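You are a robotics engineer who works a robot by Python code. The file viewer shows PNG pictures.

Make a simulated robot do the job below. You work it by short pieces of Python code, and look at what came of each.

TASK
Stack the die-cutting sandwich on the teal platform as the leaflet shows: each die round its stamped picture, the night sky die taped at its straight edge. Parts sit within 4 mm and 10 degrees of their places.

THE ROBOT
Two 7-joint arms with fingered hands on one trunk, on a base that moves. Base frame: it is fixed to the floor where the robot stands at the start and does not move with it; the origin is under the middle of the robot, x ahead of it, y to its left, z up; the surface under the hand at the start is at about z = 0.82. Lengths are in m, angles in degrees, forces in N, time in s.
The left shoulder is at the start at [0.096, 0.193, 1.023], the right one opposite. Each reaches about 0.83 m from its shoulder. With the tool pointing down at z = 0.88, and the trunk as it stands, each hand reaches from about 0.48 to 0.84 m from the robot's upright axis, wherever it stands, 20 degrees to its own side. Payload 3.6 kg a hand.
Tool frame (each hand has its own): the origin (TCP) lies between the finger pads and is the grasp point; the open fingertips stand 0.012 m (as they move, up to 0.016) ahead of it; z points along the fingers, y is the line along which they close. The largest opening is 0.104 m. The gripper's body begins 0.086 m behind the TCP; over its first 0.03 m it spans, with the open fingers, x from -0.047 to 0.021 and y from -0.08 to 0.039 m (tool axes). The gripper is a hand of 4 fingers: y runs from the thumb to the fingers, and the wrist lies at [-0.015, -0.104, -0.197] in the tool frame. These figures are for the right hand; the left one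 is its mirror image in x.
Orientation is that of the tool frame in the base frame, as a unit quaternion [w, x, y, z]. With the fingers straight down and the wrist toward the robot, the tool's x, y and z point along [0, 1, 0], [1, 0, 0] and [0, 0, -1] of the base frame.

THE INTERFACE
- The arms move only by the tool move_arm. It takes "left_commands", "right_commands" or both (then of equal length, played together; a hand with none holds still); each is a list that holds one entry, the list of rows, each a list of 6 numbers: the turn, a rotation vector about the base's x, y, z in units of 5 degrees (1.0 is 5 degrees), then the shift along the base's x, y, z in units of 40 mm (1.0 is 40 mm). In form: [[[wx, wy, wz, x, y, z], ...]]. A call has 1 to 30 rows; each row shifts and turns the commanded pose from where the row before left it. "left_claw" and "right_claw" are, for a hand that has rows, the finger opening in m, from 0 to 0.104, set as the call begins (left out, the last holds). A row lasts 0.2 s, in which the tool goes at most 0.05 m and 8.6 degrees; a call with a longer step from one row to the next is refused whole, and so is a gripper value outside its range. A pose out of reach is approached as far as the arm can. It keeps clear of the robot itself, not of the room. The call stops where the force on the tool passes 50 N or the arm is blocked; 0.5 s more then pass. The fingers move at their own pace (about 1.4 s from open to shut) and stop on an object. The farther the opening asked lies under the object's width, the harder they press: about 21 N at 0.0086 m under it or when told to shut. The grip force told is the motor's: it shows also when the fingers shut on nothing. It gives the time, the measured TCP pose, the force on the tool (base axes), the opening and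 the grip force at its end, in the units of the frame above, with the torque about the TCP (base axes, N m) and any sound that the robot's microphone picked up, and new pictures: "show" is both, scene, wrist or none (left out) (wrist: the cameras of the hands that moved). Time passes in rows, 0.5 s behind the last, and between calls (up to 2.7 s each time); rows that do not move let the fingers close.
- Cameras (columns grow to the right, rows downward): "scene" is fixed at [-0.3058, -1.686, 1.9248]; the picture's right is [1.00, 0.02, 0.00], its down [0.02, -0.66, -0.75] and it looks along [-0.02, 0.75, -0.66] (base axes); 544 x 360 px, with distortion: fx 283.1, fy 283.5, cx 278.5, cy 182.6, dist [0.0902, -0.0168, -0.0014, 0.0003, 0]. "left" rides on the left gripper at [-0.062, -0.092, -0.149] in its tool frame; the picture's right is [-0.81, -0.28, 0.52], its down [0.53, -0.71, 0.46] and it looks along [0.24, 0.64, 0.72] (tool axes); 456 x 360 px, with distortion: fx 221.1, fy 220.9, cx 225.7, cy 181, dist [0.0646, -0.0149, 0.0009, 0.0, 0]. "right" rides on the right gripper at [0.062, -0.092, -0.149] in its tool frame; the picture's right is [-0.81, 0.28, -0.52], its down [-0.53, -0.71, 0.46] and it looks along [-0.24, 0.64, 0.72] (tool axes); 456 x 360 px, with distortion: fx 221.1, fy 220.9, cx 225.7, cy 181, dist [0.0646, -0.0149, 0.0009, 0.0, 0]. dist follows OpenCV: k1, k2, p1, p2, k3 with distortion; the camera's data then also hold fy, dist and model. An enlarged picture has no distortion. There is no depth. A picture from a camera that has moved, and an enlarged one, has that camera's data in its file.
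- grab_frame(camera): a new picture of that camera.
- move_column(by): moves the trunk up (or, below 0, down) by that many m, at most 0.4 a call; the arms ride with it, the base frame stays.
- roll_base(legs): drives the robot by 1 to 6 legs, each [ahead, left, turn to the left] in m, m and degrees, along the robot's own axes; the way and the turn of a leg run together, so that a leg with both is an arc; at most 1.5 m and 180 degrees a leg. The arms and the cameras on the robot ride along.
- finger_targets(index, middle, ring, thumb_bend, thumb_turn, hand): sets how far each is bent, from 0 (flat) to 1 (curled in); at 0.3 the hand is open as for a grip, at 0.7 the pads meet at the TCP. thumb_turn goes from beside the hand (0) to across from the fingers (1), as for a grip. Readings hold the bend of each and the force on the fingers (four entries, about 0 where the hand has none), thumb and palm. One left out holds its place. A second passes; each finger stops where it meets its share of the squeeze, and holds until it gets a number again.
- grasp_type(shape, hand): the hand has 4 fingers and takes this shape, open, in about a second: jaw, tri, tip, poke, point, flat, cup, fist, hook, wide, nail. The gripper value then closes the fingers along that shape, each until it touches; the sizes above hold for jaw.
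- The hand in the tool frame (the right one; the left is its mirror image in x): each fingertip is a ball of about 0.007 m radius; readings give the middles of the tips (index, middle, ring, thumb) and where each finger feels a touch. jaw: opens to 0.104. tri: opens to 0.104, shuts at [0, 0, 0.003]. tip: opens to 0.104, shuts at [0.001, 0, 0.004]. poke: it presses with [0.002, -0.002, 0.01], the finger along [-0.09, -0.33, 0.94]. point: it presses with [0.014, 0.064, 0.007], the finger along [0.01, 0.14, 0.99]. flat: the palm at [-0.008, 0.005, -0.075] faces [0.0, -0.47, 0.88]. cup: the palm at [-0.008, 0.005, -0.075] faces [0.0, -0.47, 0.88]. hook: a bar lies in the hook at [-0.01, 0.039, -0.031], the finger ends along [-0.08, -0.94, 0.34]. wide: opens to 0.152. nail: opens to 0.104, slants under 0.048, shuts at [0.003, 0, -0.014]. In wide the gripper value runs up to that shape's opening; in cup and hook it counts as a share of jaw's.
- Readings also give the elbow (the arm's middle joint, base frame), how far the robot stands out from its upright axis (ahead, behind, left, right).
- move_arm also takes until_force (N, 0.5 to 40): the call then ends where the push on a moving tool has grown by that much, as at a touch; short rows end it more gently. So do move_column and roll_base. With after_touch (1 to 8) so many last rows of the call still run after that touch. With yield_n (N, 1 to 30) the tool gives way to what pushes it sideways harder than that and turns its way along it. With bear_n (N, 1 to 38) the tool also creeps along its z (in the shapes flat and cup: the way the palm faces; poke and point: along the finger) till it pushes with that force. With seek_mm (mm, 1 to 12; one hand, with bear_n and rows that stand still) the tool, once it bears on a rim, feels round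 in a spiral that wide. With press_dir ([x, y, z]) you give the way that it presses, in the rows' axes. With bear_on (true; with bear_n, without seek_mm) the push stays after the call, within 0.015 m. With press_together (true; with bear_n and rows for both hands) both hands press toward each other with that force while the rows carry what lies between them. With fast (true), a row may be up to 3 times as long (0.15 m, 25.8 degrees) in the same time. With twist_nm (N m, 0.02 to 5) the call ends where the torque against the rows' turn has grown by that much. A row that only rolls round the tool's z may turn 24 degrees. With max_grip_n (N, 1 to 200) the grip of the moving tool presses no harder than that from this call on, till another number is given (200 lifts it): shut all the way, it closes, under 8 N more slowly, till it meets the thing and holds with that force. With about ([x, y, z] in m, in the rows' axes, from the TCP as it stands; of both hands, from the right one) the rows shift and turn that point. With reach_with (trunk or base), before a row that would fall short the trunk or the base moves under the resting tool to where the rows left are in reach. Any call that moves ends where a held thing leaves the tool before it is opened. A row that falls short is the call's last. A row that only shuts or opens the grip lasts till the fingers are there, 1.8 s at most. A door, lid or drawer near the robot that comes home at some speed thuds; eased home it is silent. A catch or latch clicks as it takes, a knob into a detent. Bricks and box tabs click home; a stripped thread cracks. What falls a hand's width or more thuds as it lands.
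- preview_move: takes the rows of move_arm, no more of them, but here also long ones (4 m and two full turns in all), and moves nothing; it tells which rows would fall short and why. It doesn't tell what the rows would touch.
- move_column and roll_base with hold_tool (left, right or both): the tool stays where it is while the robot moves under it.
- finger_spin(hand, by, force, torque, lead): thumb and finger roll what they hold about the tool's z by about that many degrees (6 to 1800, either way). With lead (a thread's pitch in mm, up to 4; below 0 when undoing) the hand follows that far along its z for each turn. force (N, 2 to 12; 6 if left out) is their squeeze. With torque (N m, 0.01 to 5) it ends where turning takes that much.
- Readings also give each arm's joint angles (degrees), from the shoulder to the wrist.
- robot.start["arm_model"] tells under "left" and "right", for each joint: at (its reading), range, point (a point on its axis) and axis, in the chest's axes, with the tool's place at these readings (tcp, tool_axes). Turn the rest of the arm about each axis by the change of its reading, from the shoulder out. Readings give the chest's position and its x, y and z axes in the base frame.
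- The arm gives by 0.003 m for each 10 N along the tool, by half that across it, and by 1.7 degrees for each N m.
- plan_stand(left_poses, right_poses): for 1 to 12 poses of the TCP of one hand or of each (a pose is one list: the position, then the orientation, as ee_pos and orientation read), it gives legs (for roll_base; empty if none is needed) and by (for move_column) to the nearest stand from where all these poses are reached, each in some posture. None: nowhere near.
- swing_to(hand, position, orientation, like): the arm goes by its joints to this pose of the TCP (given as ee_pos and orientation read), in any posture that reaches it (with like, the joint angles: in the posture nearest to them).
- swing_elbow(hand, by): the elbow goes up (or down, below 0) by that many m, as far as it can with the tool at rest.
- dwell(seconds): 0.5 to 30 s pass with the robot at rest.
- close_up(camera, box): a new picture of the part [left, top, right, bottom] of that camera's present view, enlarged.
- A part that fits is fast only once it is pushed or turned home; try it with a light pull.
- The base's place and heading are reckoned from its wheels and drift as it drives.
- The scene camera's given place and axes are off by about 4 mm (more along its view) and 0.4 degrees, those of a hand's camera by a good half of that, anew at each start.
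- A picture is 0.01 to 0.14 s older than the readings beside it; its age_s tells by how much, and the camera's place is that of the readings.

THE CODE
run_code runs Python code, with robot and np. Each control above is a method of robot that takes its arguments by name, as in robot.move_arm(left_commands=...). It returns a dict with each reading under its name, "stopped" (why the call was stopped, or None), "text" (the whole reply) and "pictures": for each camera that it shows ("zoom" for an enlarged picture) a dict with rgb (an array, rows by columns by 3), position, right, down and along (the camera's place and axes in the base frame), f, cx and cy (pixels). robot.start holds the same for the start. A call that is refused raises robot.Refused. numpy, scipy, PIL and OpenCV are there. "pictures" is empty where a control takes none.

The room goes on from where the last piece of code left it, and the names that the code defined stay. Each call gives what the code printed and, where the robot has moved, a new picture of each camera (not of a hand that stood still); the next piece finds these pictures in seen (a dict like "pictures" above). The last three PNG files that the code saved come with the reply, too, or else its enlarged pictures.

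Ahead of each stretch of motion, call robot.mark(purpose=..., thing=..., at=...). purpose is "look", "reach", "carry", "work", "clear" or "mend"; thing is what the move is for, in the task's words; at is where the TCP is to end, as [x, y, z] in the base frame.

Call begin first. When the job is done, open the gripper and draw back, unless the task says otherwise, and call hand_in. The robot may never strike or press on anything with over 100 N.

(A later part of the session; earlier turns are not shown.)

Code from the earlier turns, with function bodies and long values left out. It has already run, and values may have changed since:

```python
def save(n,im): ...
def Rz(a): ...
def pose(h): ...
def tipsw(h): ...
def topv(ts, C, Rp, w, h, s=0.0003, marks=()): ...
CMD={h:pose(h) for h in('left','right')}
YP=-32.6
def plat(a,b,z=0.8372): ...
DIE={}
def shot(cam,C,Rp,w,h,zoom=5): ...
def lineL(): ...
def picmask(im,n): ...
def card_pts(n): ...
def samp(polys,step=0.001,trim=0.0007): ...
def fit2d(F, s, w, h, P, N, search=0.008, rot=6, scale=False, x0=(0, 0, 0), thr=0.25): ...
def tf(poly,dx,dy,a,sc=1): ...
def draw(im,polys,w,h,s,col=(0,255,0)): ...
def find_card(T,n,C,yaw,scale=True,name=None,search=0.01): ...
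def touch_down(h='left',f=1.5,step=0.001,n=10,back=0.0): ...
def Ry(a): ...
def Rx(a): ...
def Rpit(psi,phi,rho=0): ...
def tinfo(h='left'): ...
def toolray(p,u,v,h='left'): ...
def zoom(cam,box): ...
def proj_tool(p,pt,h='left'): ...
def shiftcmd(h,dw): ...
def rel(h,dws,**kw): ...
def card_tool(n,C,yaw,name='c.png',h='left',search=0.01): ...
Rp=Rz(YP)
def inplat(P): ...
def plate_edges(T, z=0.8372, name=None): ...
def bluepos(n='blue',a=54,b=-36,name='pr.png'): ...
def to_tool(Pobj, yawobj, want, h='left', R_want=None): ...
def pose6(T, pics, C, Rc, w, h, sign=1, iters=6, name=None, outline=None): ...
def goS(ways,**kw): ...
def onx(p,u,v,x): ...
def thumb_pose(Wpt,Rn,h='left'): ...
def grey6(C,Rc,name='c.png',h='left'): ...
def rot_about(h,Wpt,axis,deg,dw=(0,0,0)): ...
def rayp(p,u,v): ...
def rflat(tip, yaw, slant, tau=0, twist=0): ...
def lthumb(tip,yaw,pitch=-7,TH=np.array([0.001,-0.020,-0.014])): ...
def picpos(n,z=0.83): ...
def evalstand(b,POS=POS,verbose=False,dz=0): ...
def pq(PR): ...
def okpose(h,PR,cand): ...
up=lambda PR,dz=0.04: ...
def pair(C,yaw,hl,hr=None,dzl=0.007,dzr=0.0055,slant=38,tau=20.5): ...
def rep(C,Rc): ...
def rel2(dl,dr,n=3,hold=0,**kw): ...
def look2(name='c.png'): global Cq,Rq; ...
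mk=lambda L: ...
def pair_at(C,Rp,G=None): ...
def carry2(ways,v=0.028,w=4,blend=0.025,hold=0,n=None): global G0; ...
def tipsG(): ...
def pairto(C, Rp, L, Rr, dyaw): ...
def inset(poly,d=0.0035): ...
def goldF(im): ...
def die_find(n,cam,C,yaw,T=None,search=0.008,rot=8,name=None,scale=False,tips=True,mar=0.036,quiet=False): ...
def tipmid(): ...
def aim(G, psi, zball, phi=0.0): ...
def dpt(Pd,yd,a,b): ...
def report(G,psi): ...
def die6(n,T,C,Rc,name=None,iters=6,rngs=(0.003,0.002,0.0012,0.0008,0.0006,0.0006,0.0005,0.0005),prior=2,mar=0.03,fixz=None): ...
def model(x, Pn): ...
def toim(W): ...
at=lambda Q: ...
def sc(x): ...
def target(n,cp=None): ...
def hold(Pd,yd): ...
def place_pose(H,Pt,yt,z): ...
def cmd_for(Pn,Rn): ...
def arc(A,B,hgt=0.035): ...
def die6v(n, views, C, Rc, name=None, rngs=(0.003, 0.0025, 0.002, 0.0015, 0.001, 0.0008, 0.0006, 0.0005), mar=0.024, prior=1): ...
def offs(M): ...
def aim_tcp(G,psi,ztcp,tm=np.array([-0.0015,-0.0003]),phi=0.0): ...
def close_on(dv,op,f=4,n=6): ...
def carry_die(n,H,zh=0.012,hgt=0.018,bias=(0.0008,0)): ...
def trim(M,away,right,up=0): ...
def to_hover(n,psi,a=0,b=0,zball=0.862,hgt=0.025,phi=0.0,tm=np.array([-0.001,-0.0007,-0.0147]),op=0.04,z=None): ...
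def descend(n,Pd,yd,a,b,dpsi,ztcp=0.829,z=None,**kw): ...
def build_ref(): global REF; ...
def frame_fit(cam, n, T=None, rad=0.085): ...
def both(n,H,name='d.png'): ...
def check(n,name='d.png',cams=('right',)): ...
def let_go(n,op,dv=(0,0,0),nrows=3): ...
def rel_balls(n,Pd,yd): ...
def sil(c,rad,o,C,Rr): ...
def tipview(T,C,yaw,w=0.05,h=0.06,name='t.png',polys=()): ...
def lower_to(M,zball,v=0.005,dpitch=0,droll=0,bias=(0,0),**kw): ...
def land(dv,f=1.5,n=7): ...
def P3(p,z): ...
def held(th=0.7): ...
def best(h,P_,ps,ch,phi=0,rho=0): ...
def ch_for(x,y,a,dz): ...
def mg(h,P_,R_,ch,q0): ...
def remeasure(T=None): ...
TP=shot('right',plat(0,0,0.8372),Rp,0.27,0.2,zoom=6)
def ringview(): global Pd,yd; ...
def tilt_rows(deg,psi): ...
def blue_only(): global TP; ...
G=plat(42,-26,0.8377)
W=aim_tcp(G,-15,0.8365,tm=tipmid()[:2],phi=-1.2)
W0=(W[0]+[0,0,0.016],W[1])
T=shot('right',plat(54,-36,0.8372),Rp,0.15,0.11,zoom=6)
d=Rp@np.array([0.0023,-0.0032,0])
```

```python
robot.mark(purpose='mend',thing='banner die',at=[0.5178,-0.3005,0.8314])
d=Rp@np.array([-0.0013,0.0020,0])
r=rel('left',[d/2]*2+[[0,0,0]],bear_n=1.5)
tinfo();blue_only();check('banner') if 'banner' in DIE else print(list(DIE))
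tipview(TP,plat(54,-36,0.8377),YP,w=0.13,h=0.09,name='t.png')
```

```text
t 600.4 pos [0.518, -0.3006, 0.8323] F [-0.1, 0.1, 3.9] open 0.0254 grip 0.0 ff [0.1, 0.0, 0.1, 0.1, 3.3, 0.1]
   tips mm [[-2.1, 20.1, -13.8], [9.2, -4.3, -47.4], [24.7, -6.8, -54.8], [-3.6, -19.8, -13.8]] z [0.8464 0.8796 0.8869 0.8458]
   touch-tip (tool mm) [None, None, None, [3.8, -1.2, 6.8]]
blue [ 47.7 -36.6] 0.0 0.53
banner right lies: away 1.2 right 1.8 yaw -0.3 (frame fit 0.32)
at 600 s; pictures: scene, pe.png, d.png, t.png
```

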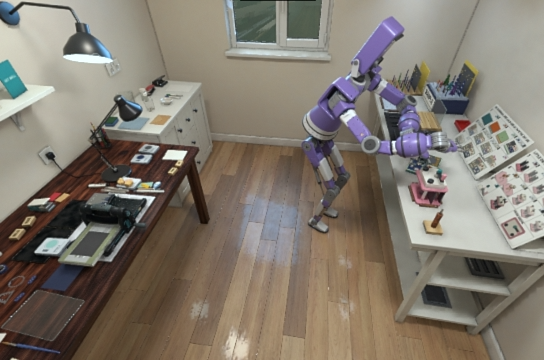

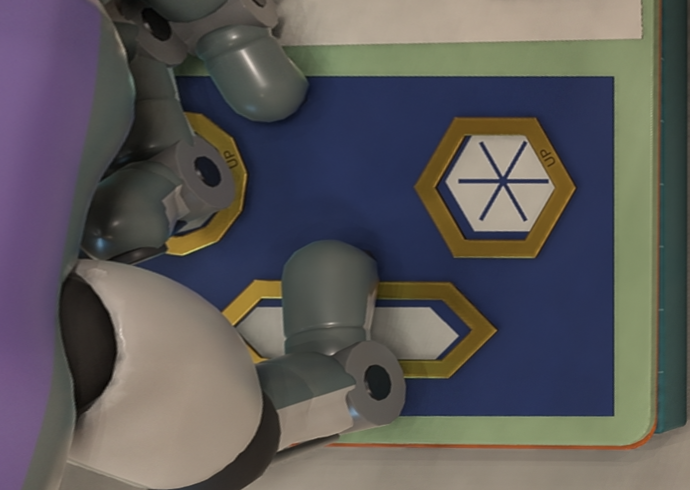

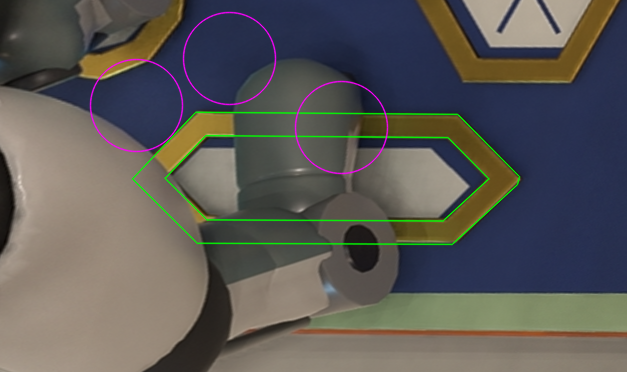

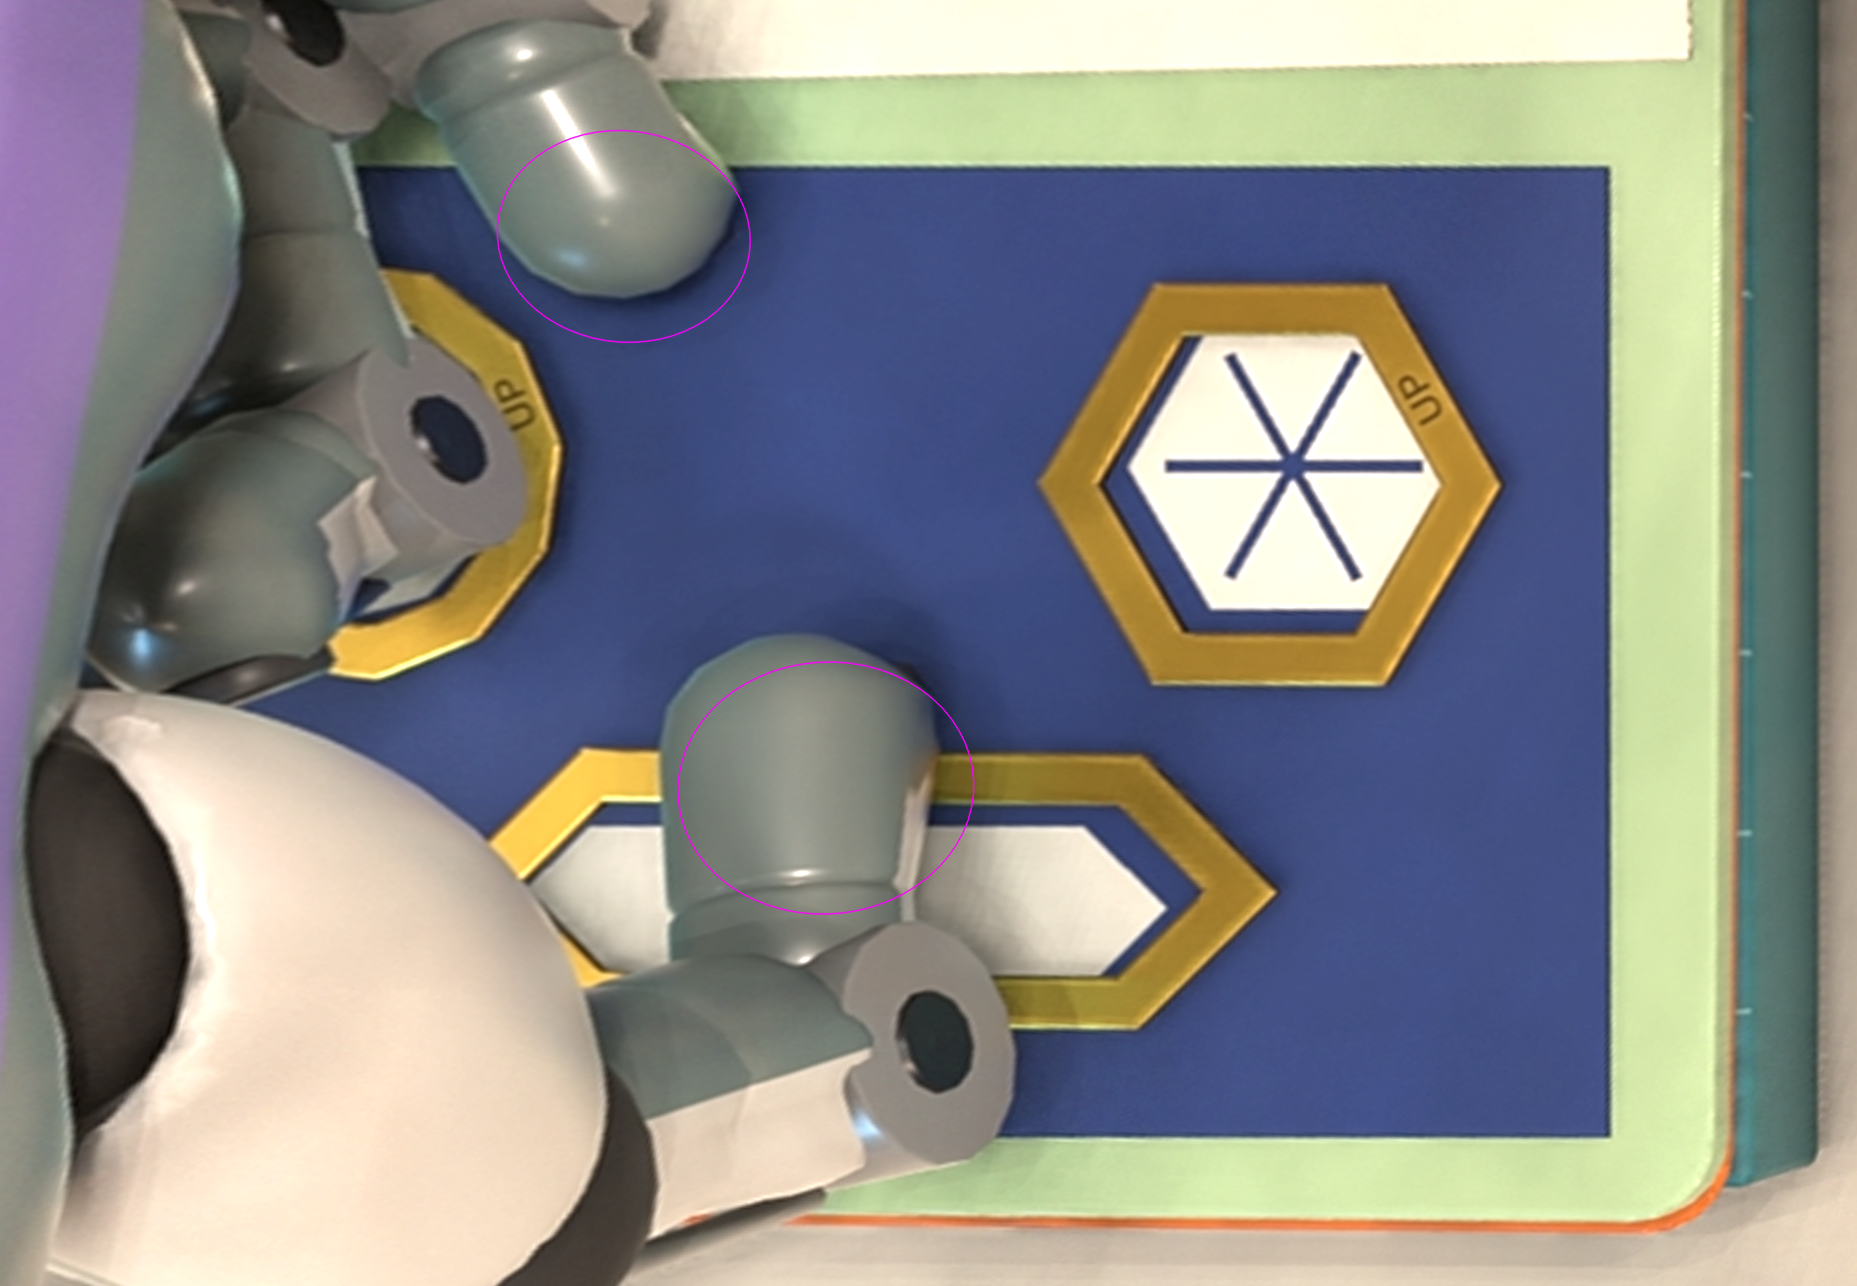

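```python
d=Rp@np.array([-0.0008,0.0014,0])
r=rel('left',[d/2]*2+[[0,0,0]]*2,bear_n=1.2)
tinfo();blue_only();check('banner')
```

```text
t 601.5 pos [0.5191, -0.2989, 0.832] F [-0.8, -1.4, 0.9] open 0.0262 grip 0.0 ff [0.0, 0.0, 0.0, 0.1, 1.7, 0.0]
   tips mm [[-2.1, 20.1, -13.8], [9.2, -4.3, -47.4], [24.7, -6.8, -54.8], [-2.6, -20.6, -14.7]] z [0.8461 0.8793 0.8867 0.8463]
   touch-tip (tool mm) [None, None, None, [3.4, -1.8, 7.5]]
blue [ 47.7 -36.6] -0.04 0.53
banner right lies: away -0.3 right 0.1 yaw -0.6 (frame fit 0.37)
at 602 s; pictures: scene, pe.png, d.png
```

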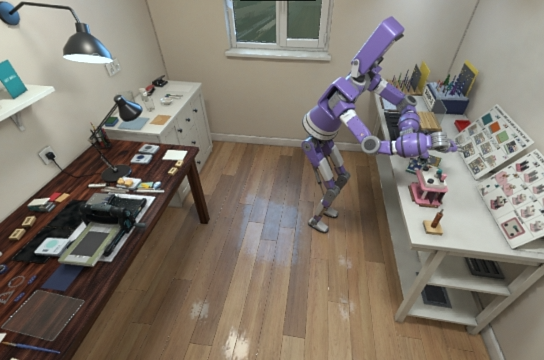

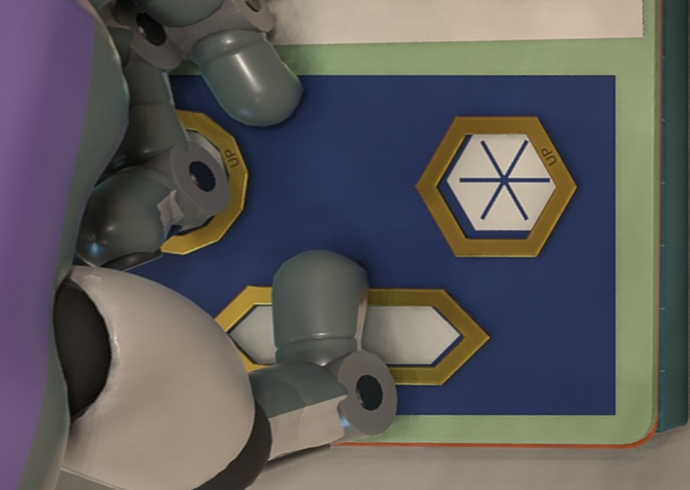

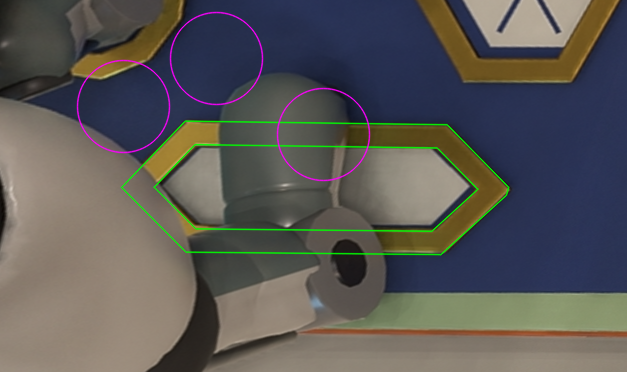

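```python
robot.mark(purpose='mend',thing='blue card',at=[0.528,-0.305,0.832])
P,R=CMD['left'];th=np.array([-0.002,-0.0216,-0.0147])
R2=Rz(-15)@Ry(-5.5)@Rz(15)@R
Pt=pose('left')[0]+pose('left')[1]@th
P2=P+R@th-R2@th+Rp@np.array([0.0125,0,0]);
r=goS([(P+[0,0,0.006],R),(P2+[0,0,0.007],R2),(P2+[0,0,0.003],R2)],blend=0.003,v=0.006,w=2.5)
tinfo();print([inplat(p)[:2] for p in tipsw('left')[[0,3]]])
T=shot('right',plat(54,-36,0.8372),Rp,0.15,0.11,zoom=6)
im=tipview(T,plat(54,-26,0.8377),YP,w=0.10,h=0.08,name='t.png')
```

```text
left rows 6 err mm [-1.3  1.8  1.2] deg [-0.02  0.15  0.02]
t 603.0 pos [0.5302, -0.304, 0.8382] F [0.7, 0.3, 0.1] open 0.0258 grip 0.0 ff [0.0, 0.0, 0.0, 0.1, 0.1, 0.1]
   tips mm [[-2.1, 20.1, -13.8], [9.2, -4.3, -47.4], [24.7, -6.8, -54.8], [-2.6, -20.6, -14.7]] z [0.8543 0.8848 0.8918 0.8504]
   touch-tip (tool mm) [None, None, None, None]
[array([35.2,  2.5]), array([ 47.9, -36. ])]
at 603 s; pictures: scene, left, t.png
```

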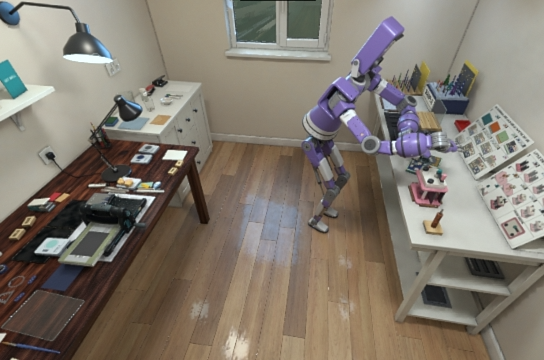

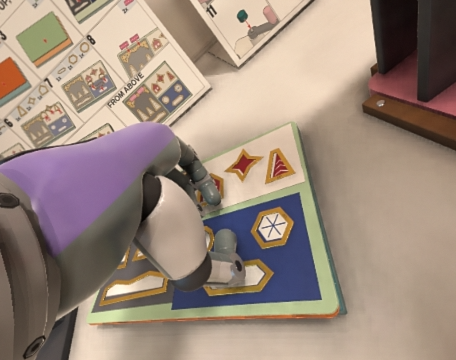

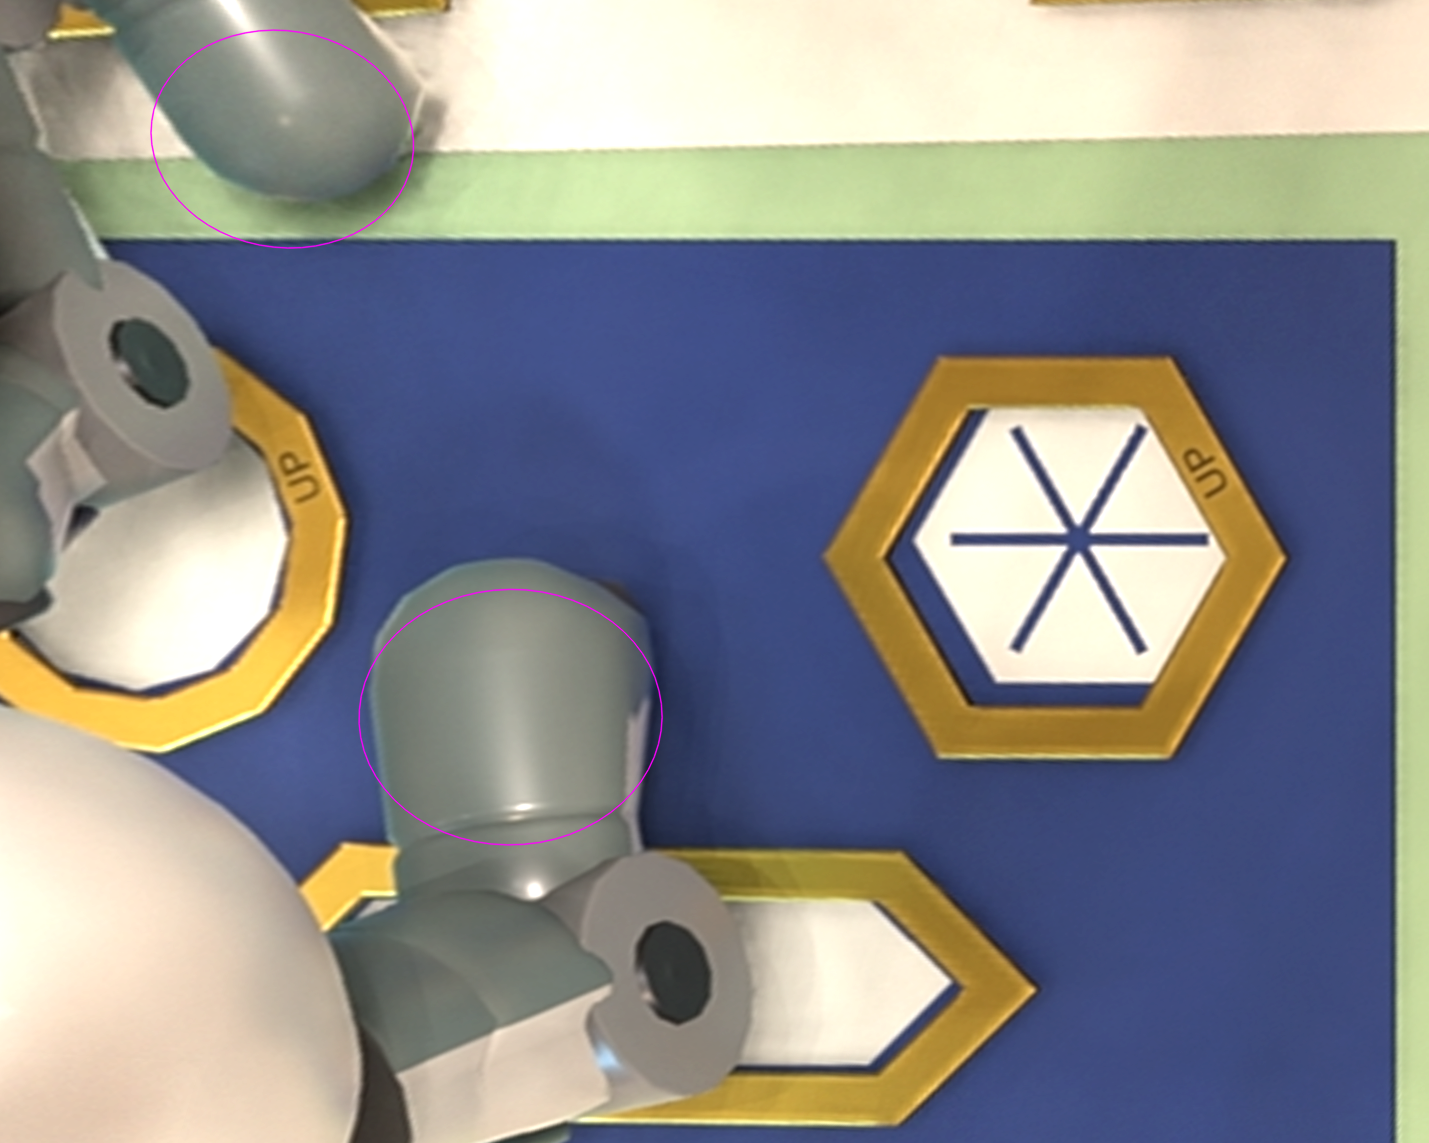

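```python
land([0,0,-0.002],f=1.2,n=7)
d=Rp@np.array([0.0021,-0.0032,0])
r=rel('left',[d/3]*3+[[0,0,0]]*2,bear_n=1.5)
tinfo();blue_only()
im=tipview(TP,plat(54,-26,0.8377),YP,w=0.13,h=0.10,name='t.png')
```

```text
stopped in row 5 (left hand): the force on the tool changed by as much as was asked; the commanded pose now lies on the row's line, as far along as the tool got
t 604.6 pos [0.5305, -0.3044, 0.8354] F [-1.1, -0.7, -0.5] open 0.0258 grip 0.1 ff [0.0, 0.1, 0.1, 0.0, 0.3, 0.0]
   tips mm [[-2.1, 20.1, -13.8], [9.2, -4.3, -47.4], [24.7, -6.8, -54.8], [-2.8, -20.7, -15.1]] z [0.8514 0.882  0.889  0.848 ]
   touch-tip (tool mm) [None, None, None, None]
t 605.7 pos [0.5293, -0.3093, 0.8339] F [0.3, 0.8, 0.9] open 0.026 grip 0.1 ff [0.1, 0.1, 0.1, 0.0, 1.5, 0.0]
   tips mm [[-2.1, 20.1, -13.8], [9.2, -4.3, -47.4], [24.7, -6.8, -54.8], [-2.6, -20.2, -15.8]] z [0.8499 0.8805 0.8875 0.8473]
   touch-tip (tool mm) [None, None, None, [4.2, -3.6, 8.3]]
blue [ 49.5 -36. ] -0.04 0.62
at 606 s; pictures: scene, left, pe.png, t.png
```

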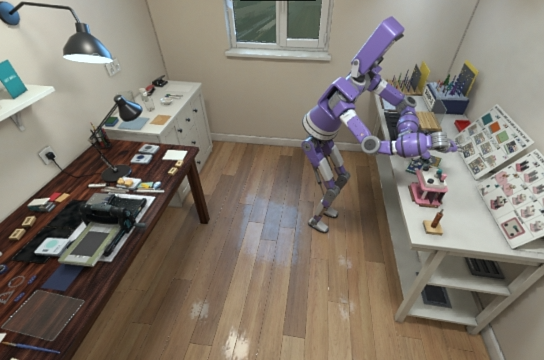

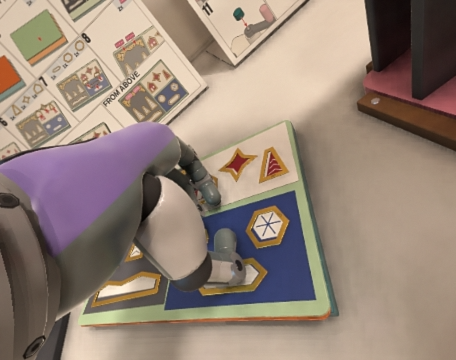

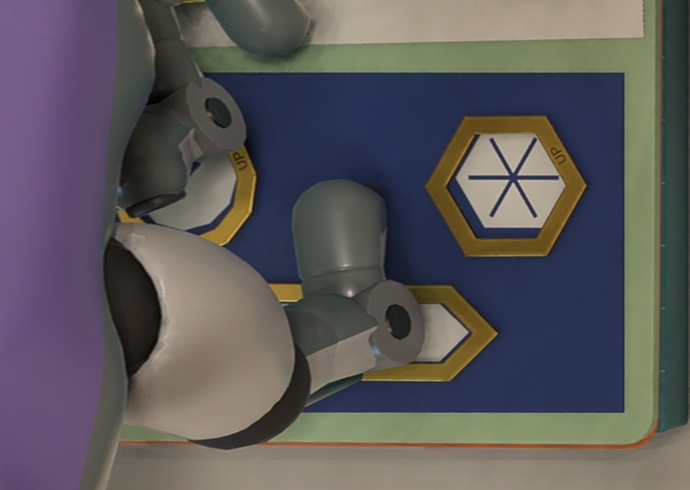

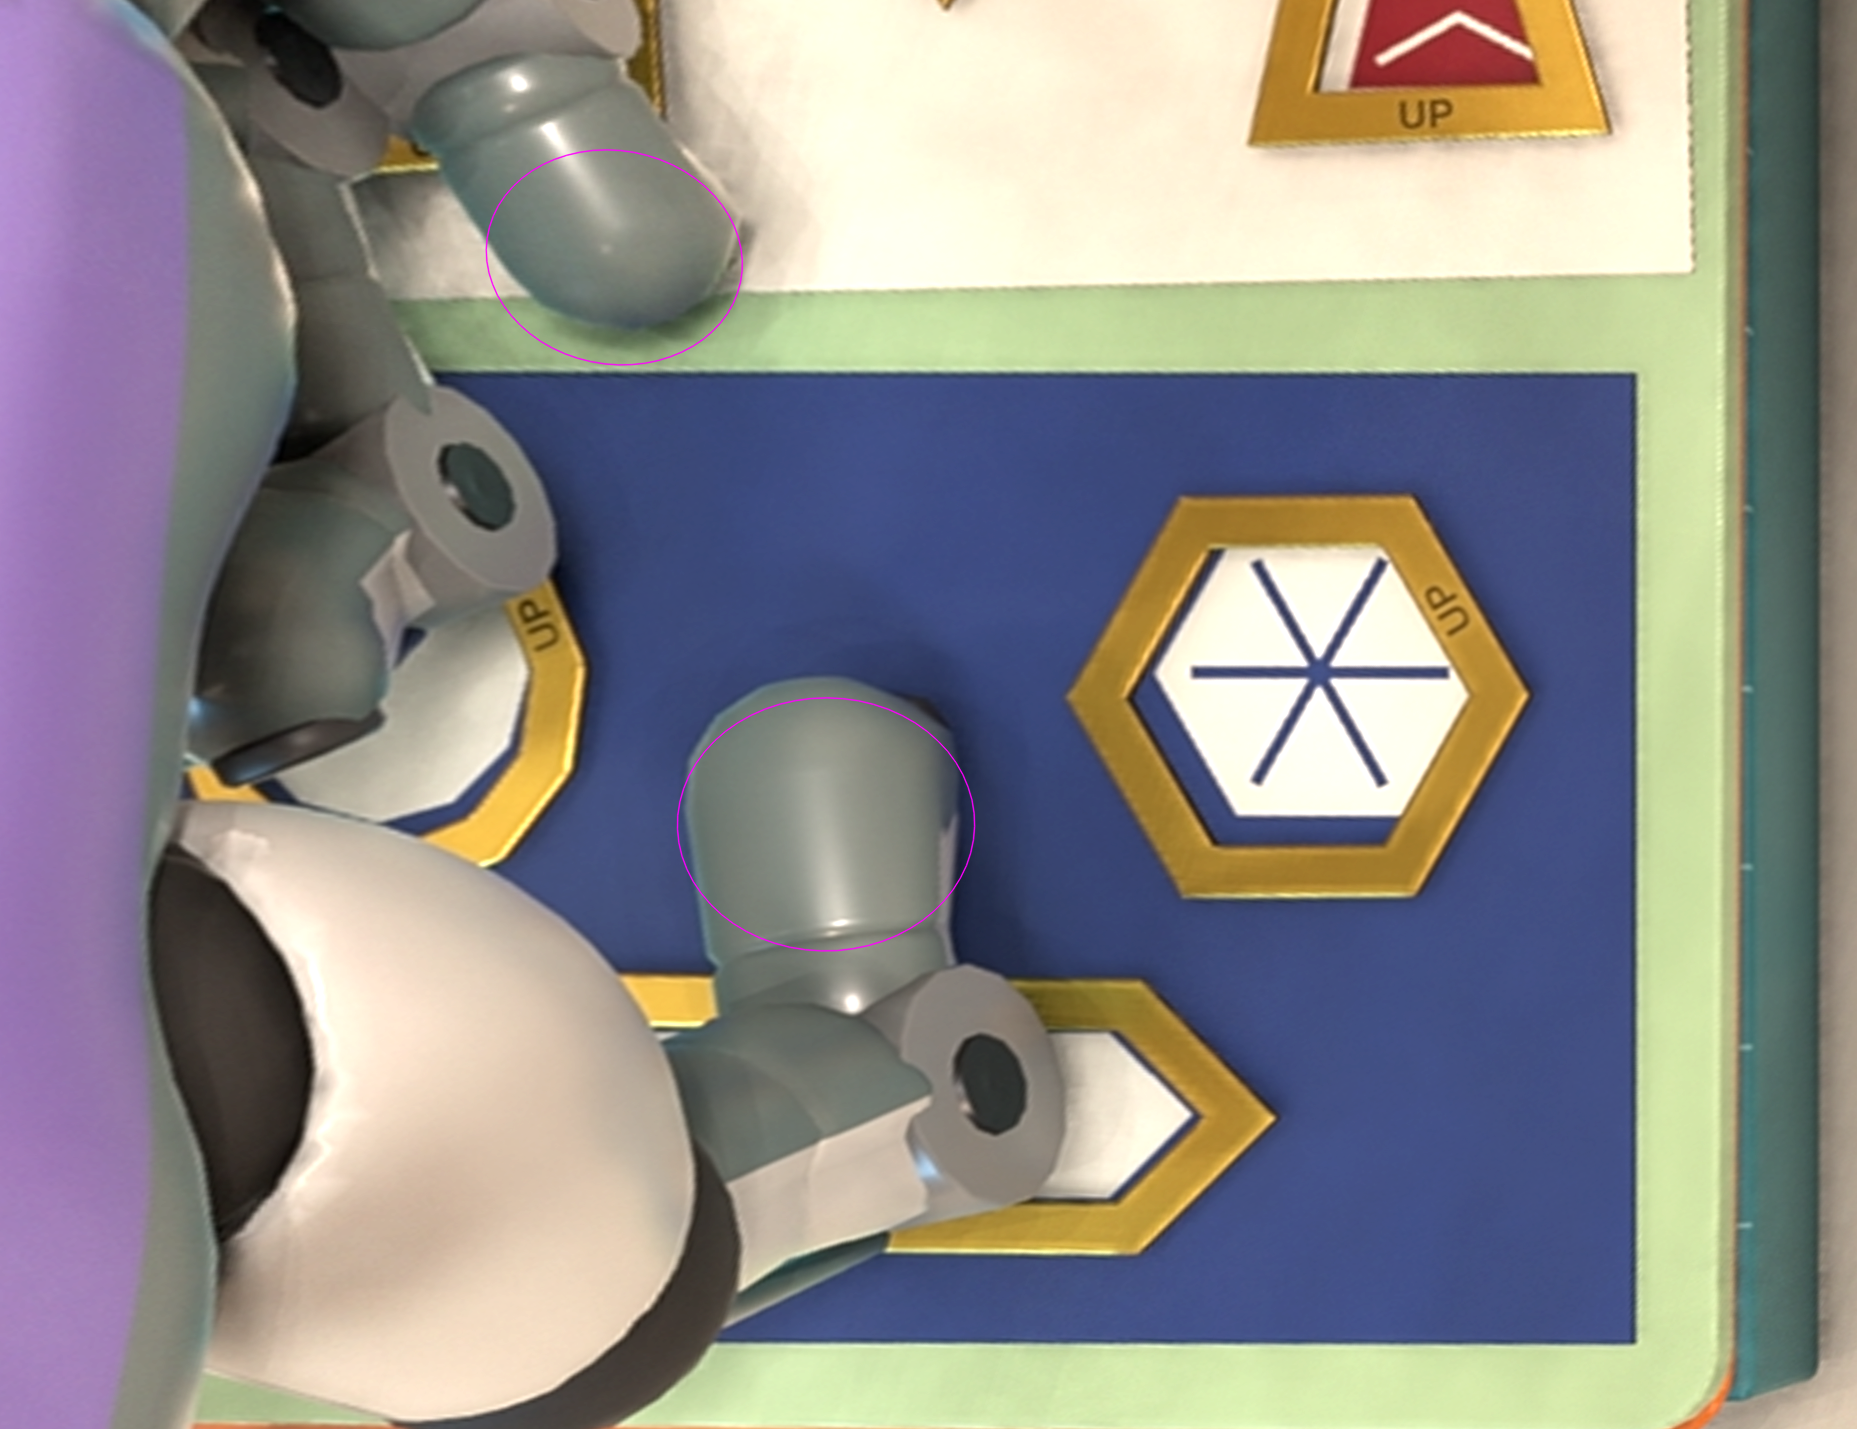

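```python
d=Rp@np.array([0.0016,-0.0014,0])
r=rel('left',[d/3]*3+[[0,0,0]]*2,bear_n=1.5)
tinfo();blue_only()
im=tipview(TP,plat(54,-26,0.8377),YP,w=0.13,h=0.10,name='t.png')
```

```text
t 607.1 pos [0.5299, -0.3115, 0.8342] F [0.2, 0.3, 1.9] open 0.0257 grip 0.1 ff [0.0, 0.1, 0.1, 0.0, 2.4, 0.1]
   tips mm [[-2.1, 20.1, -13.8], [9.2, -4.3, -47.4], [24.7, -6.8, -54.8], [-2.6, -20.2, -15.8]] z [0.8502 0.8808 0.8878 0.8476]
   touch-tip (tool mm) [None, None, None, [3.1, -2.7, 8.5]]
blue [ 51.3 -34.8] -0.03 0.62
at 607 s; pictures: scene, left, pe.png, t.png
```

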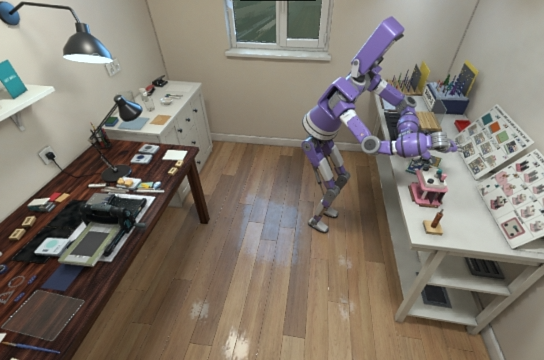

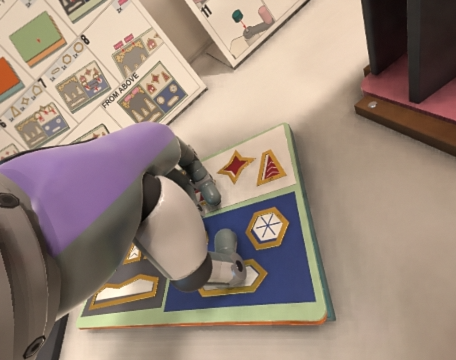

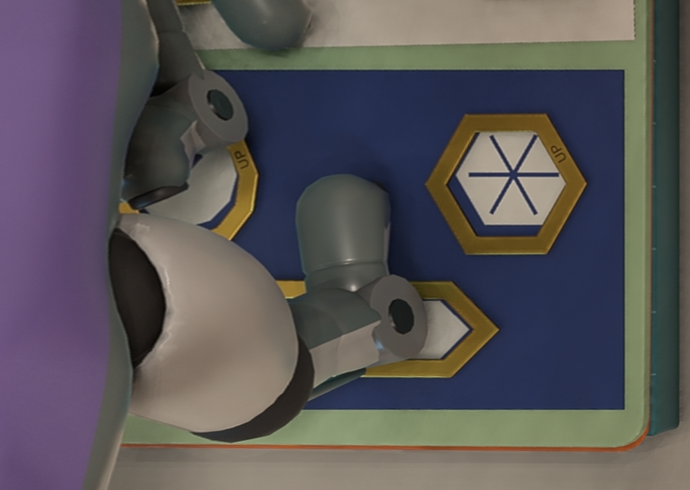

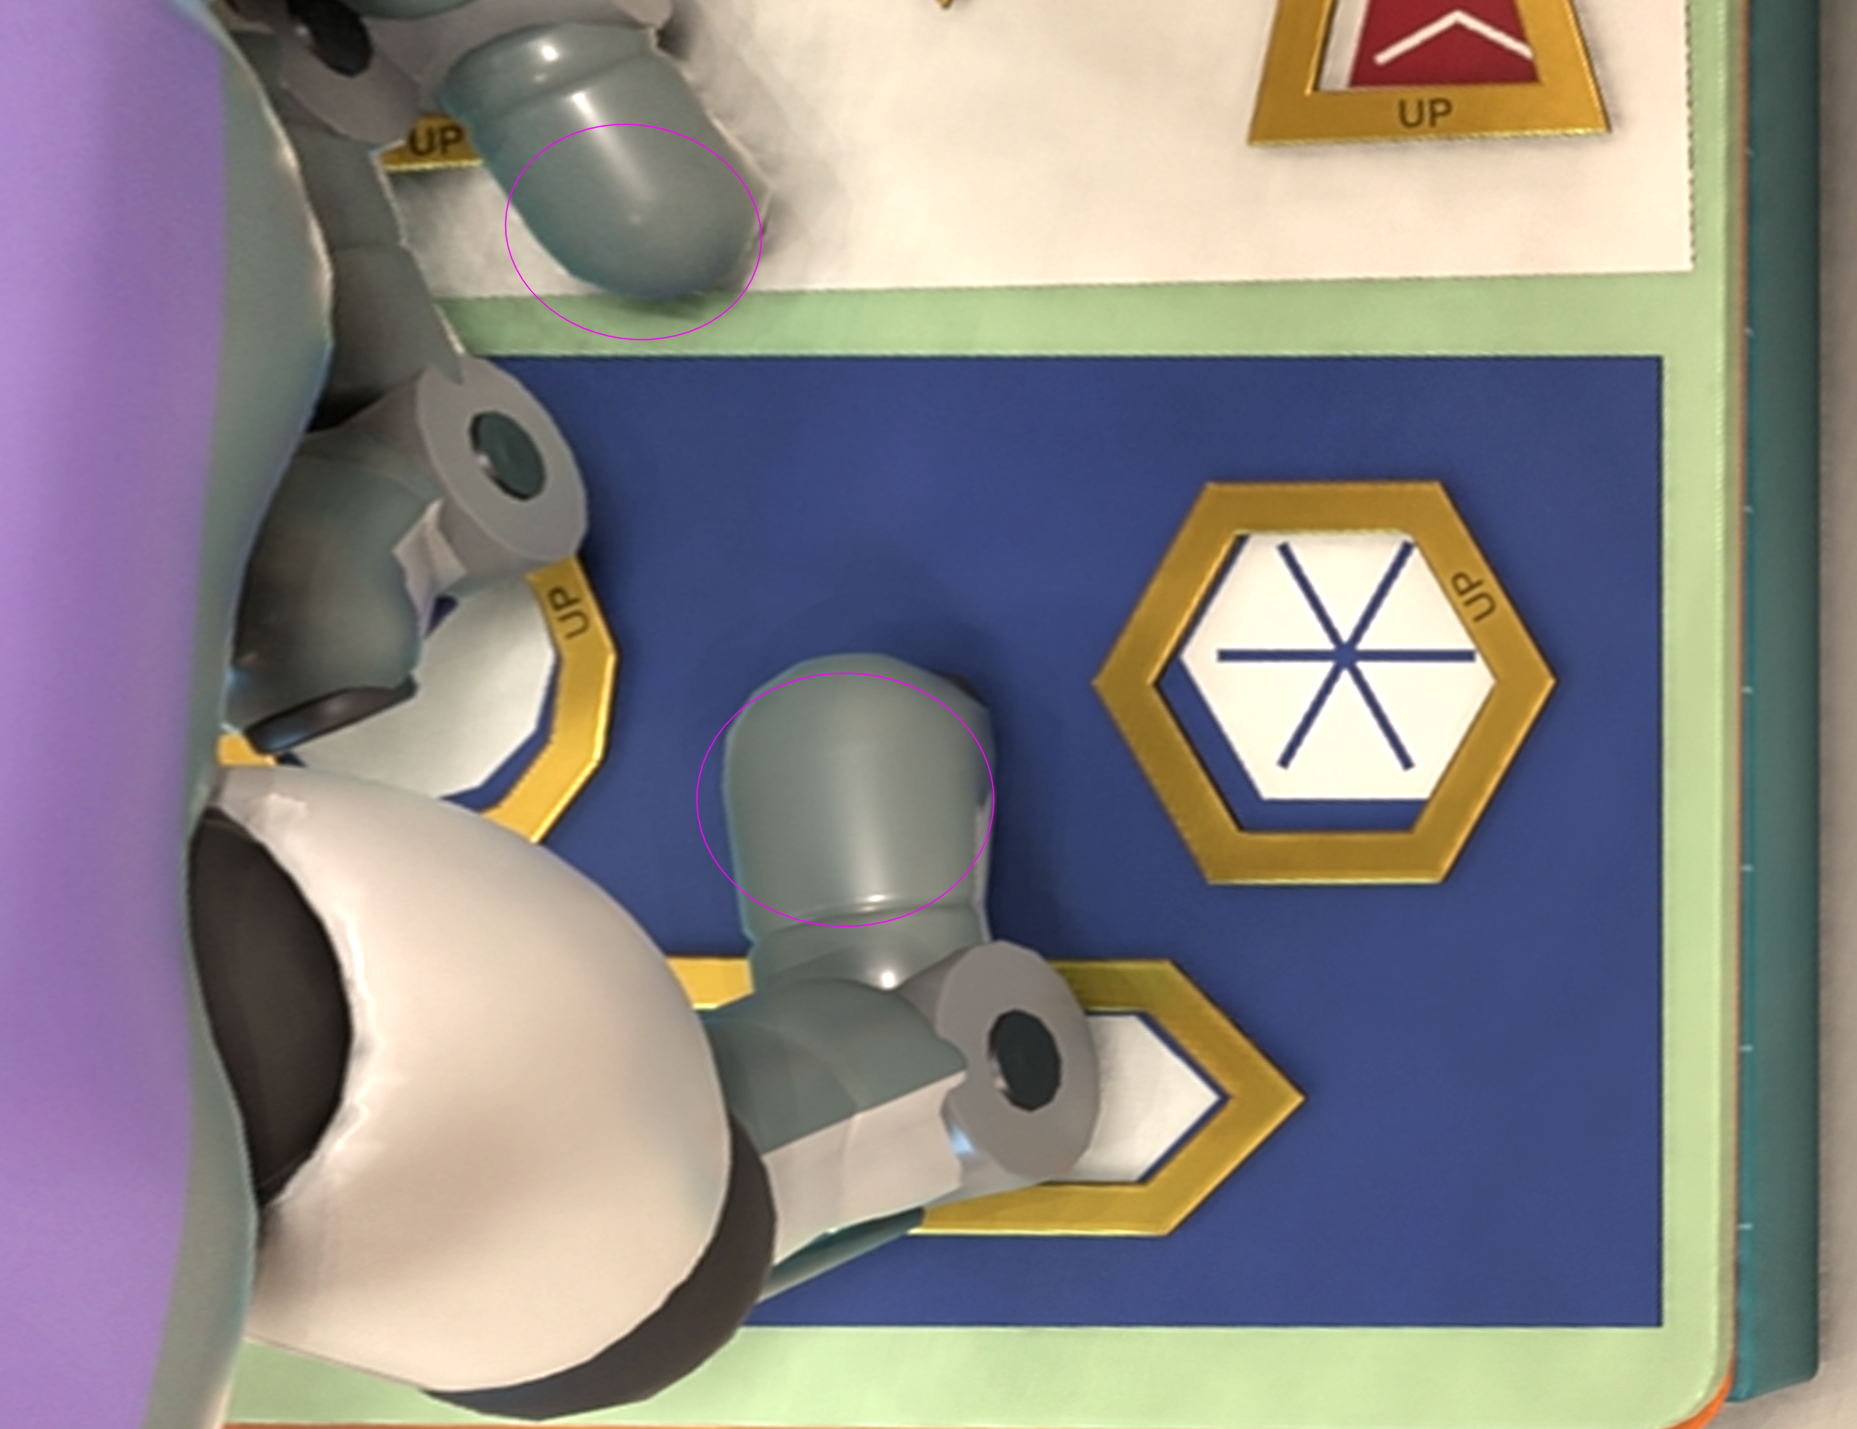

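```python
robot.mark(purpose='clear',thing='blue card',at=[0.53,-0.3115,0.87])
r=rel('left',[[0,0,0.004],[0,0,0.01],[0,0,0.012],[0,0,0.012]])
T=remeasure()
save('a.png',topv(T,plat(0,0,0.8377),Rp,0.25,0.18,0.00025))
print(list(DIE))
```

```text
grey [-59.    3.8] 0.62 0.43
white [52.5 37.9] 1.19 0.9
blue [ 51.3 -35. ] -0.04 0.83
['tall1', 'star', 'small2', 'cloud', 'small1', 'house', 'tall2', 'circle', 'banner', 'hex', 'sky']
at 608 s; pictures: scene, left, a.png
```

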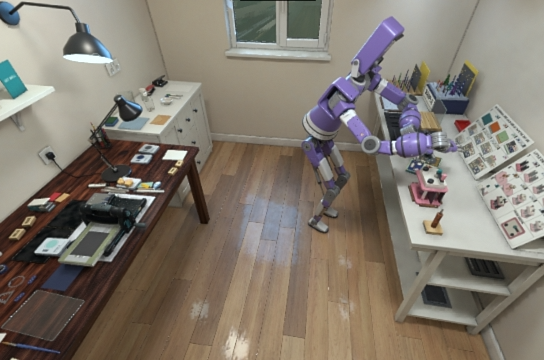

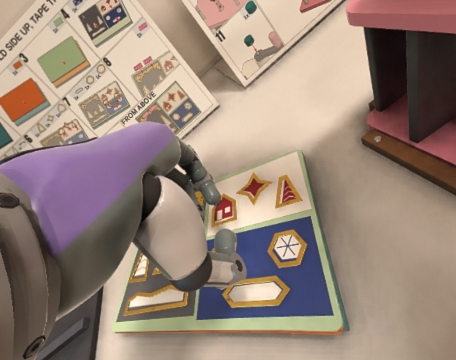

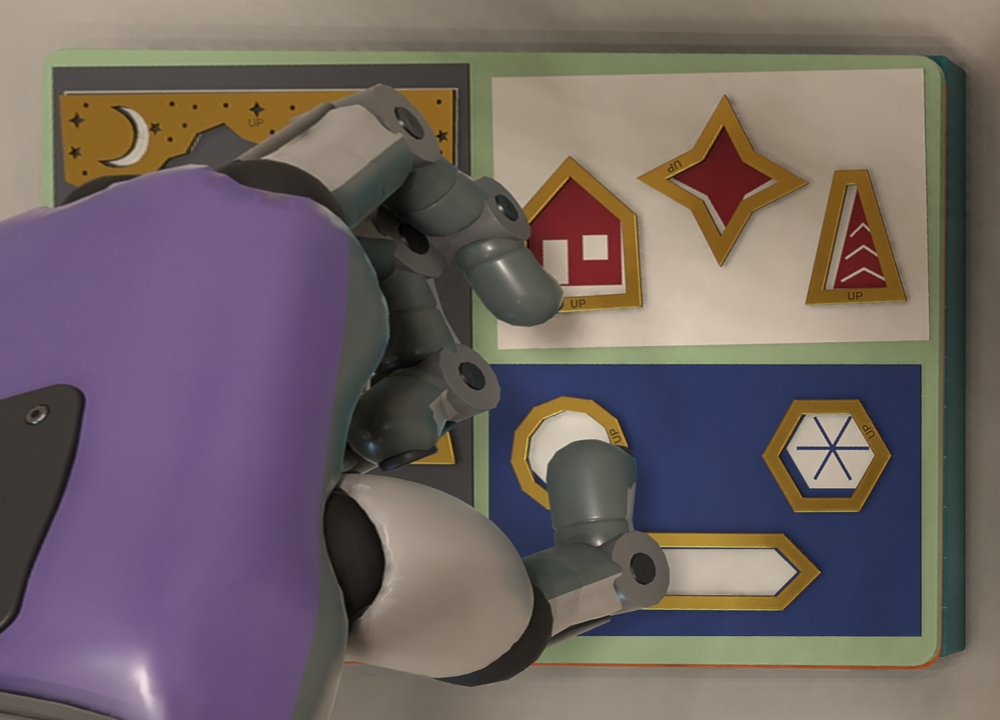

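```python
for n in ['hex','banner','circle','house','star','small2']:
    check(n,name=None,cams=('right','left') if n in('hex','banner','star','small2') else ('right',))
```

```text
hex right lies: away -1.8 right -1.3 yaw 1.3 (frame fit 0.66)
hex left lies: away -1.8 right -1.2 yaw 1.1 (frame fit 0.57)
banner right lies: away 0.1 right 0.1 yaw -0.6 (frame fit 0.57)
banner left lies: away 0.3 right 0.1 yaw -0.9 (frame fit 0.52)
circle right lies: away -1.8 right 0.8 yaw 7.2 (frame fit 0.40)
house right lies: away -2.4 right 0.7 yaw 2.8 (frame fit 0.45)
star right lies: away -1.4 right -0.2 yaw -2.9 (frame fit 0.52)
star left lies: away -1.2 right -0.2 yaw -2.3 (frame fit 0.45)
small2 right lies: away 0.5 right -1.9 yaw 1.1 (frame fit 0.58)
small2 left lies: away 0.3 right -1.8 yaw 1.1 (frame fit 0.55)
at 608 s; pictures: 5380_zoom.png, 5381_zoom.png, 5382_zoom.png
```

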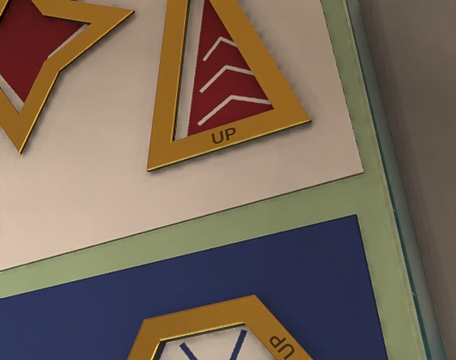

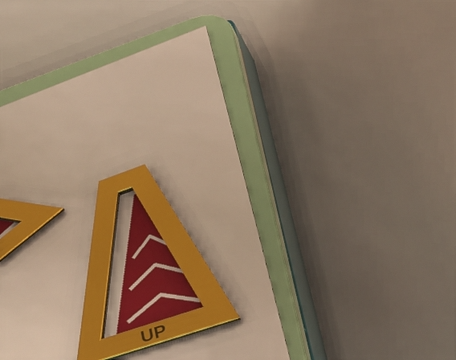

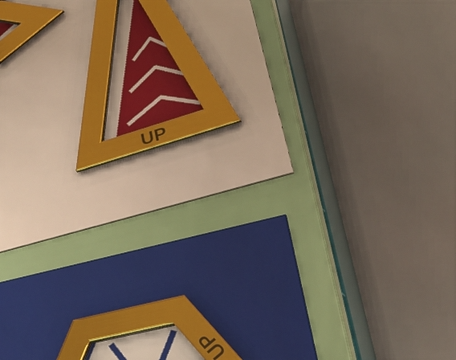

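```python
TH=np.array([-0.0026,-0.0205,-0.0150])
def thumb_to(G,z,R=None,via=0.0,v=0.02):
    P0,R0=pose('left');Rn=R0 if R is None else R
    Pn=np.r_[G[:2],z]-Rn@TH;W=cmd_for(Pn,Rn)
    ways=[]
    if via: 
        ways=[(np.r_[CMD['left'][0][:2],max(W[0][2]+via,CMD['left'][0][2])],CMD['left'][1])]
    ways+=[(W[0]+[0,0,max(via,0.008)],W[1]),W]
    r=goS(ways,blend=0.006,v=v)
    print('thumb',inplat(tipsw('left')[3])[:2],'z',np.round(tipsw('left')[[0,3],2],4))
def look(a,b,w=0.07,h=0.07):
    global TP
    TP=shot('right',plat(a,b,0.8377),Rp,w,h,zoom=6);tipview(TP,plat(a,b,0.8377),YP,w=w,h=h,name='t.png')
G=plat(85,-36.5,0.8384)
robot.mark(purpose='work',thing='hexagon die',at=[float(G[0])+0.02,float(G[1])-0.003,0.834])
thumb_to(G,0.8515)
look(81,-28)
```

```text
left rows 4 err mm [-1.7 -0.7 -3. ] deg [-0.09  0.24  0.02]
thumb [ 83.3 -36.9] z [0.8545 0.8519]
at 610 s; pictures: scene, left, t.png
```

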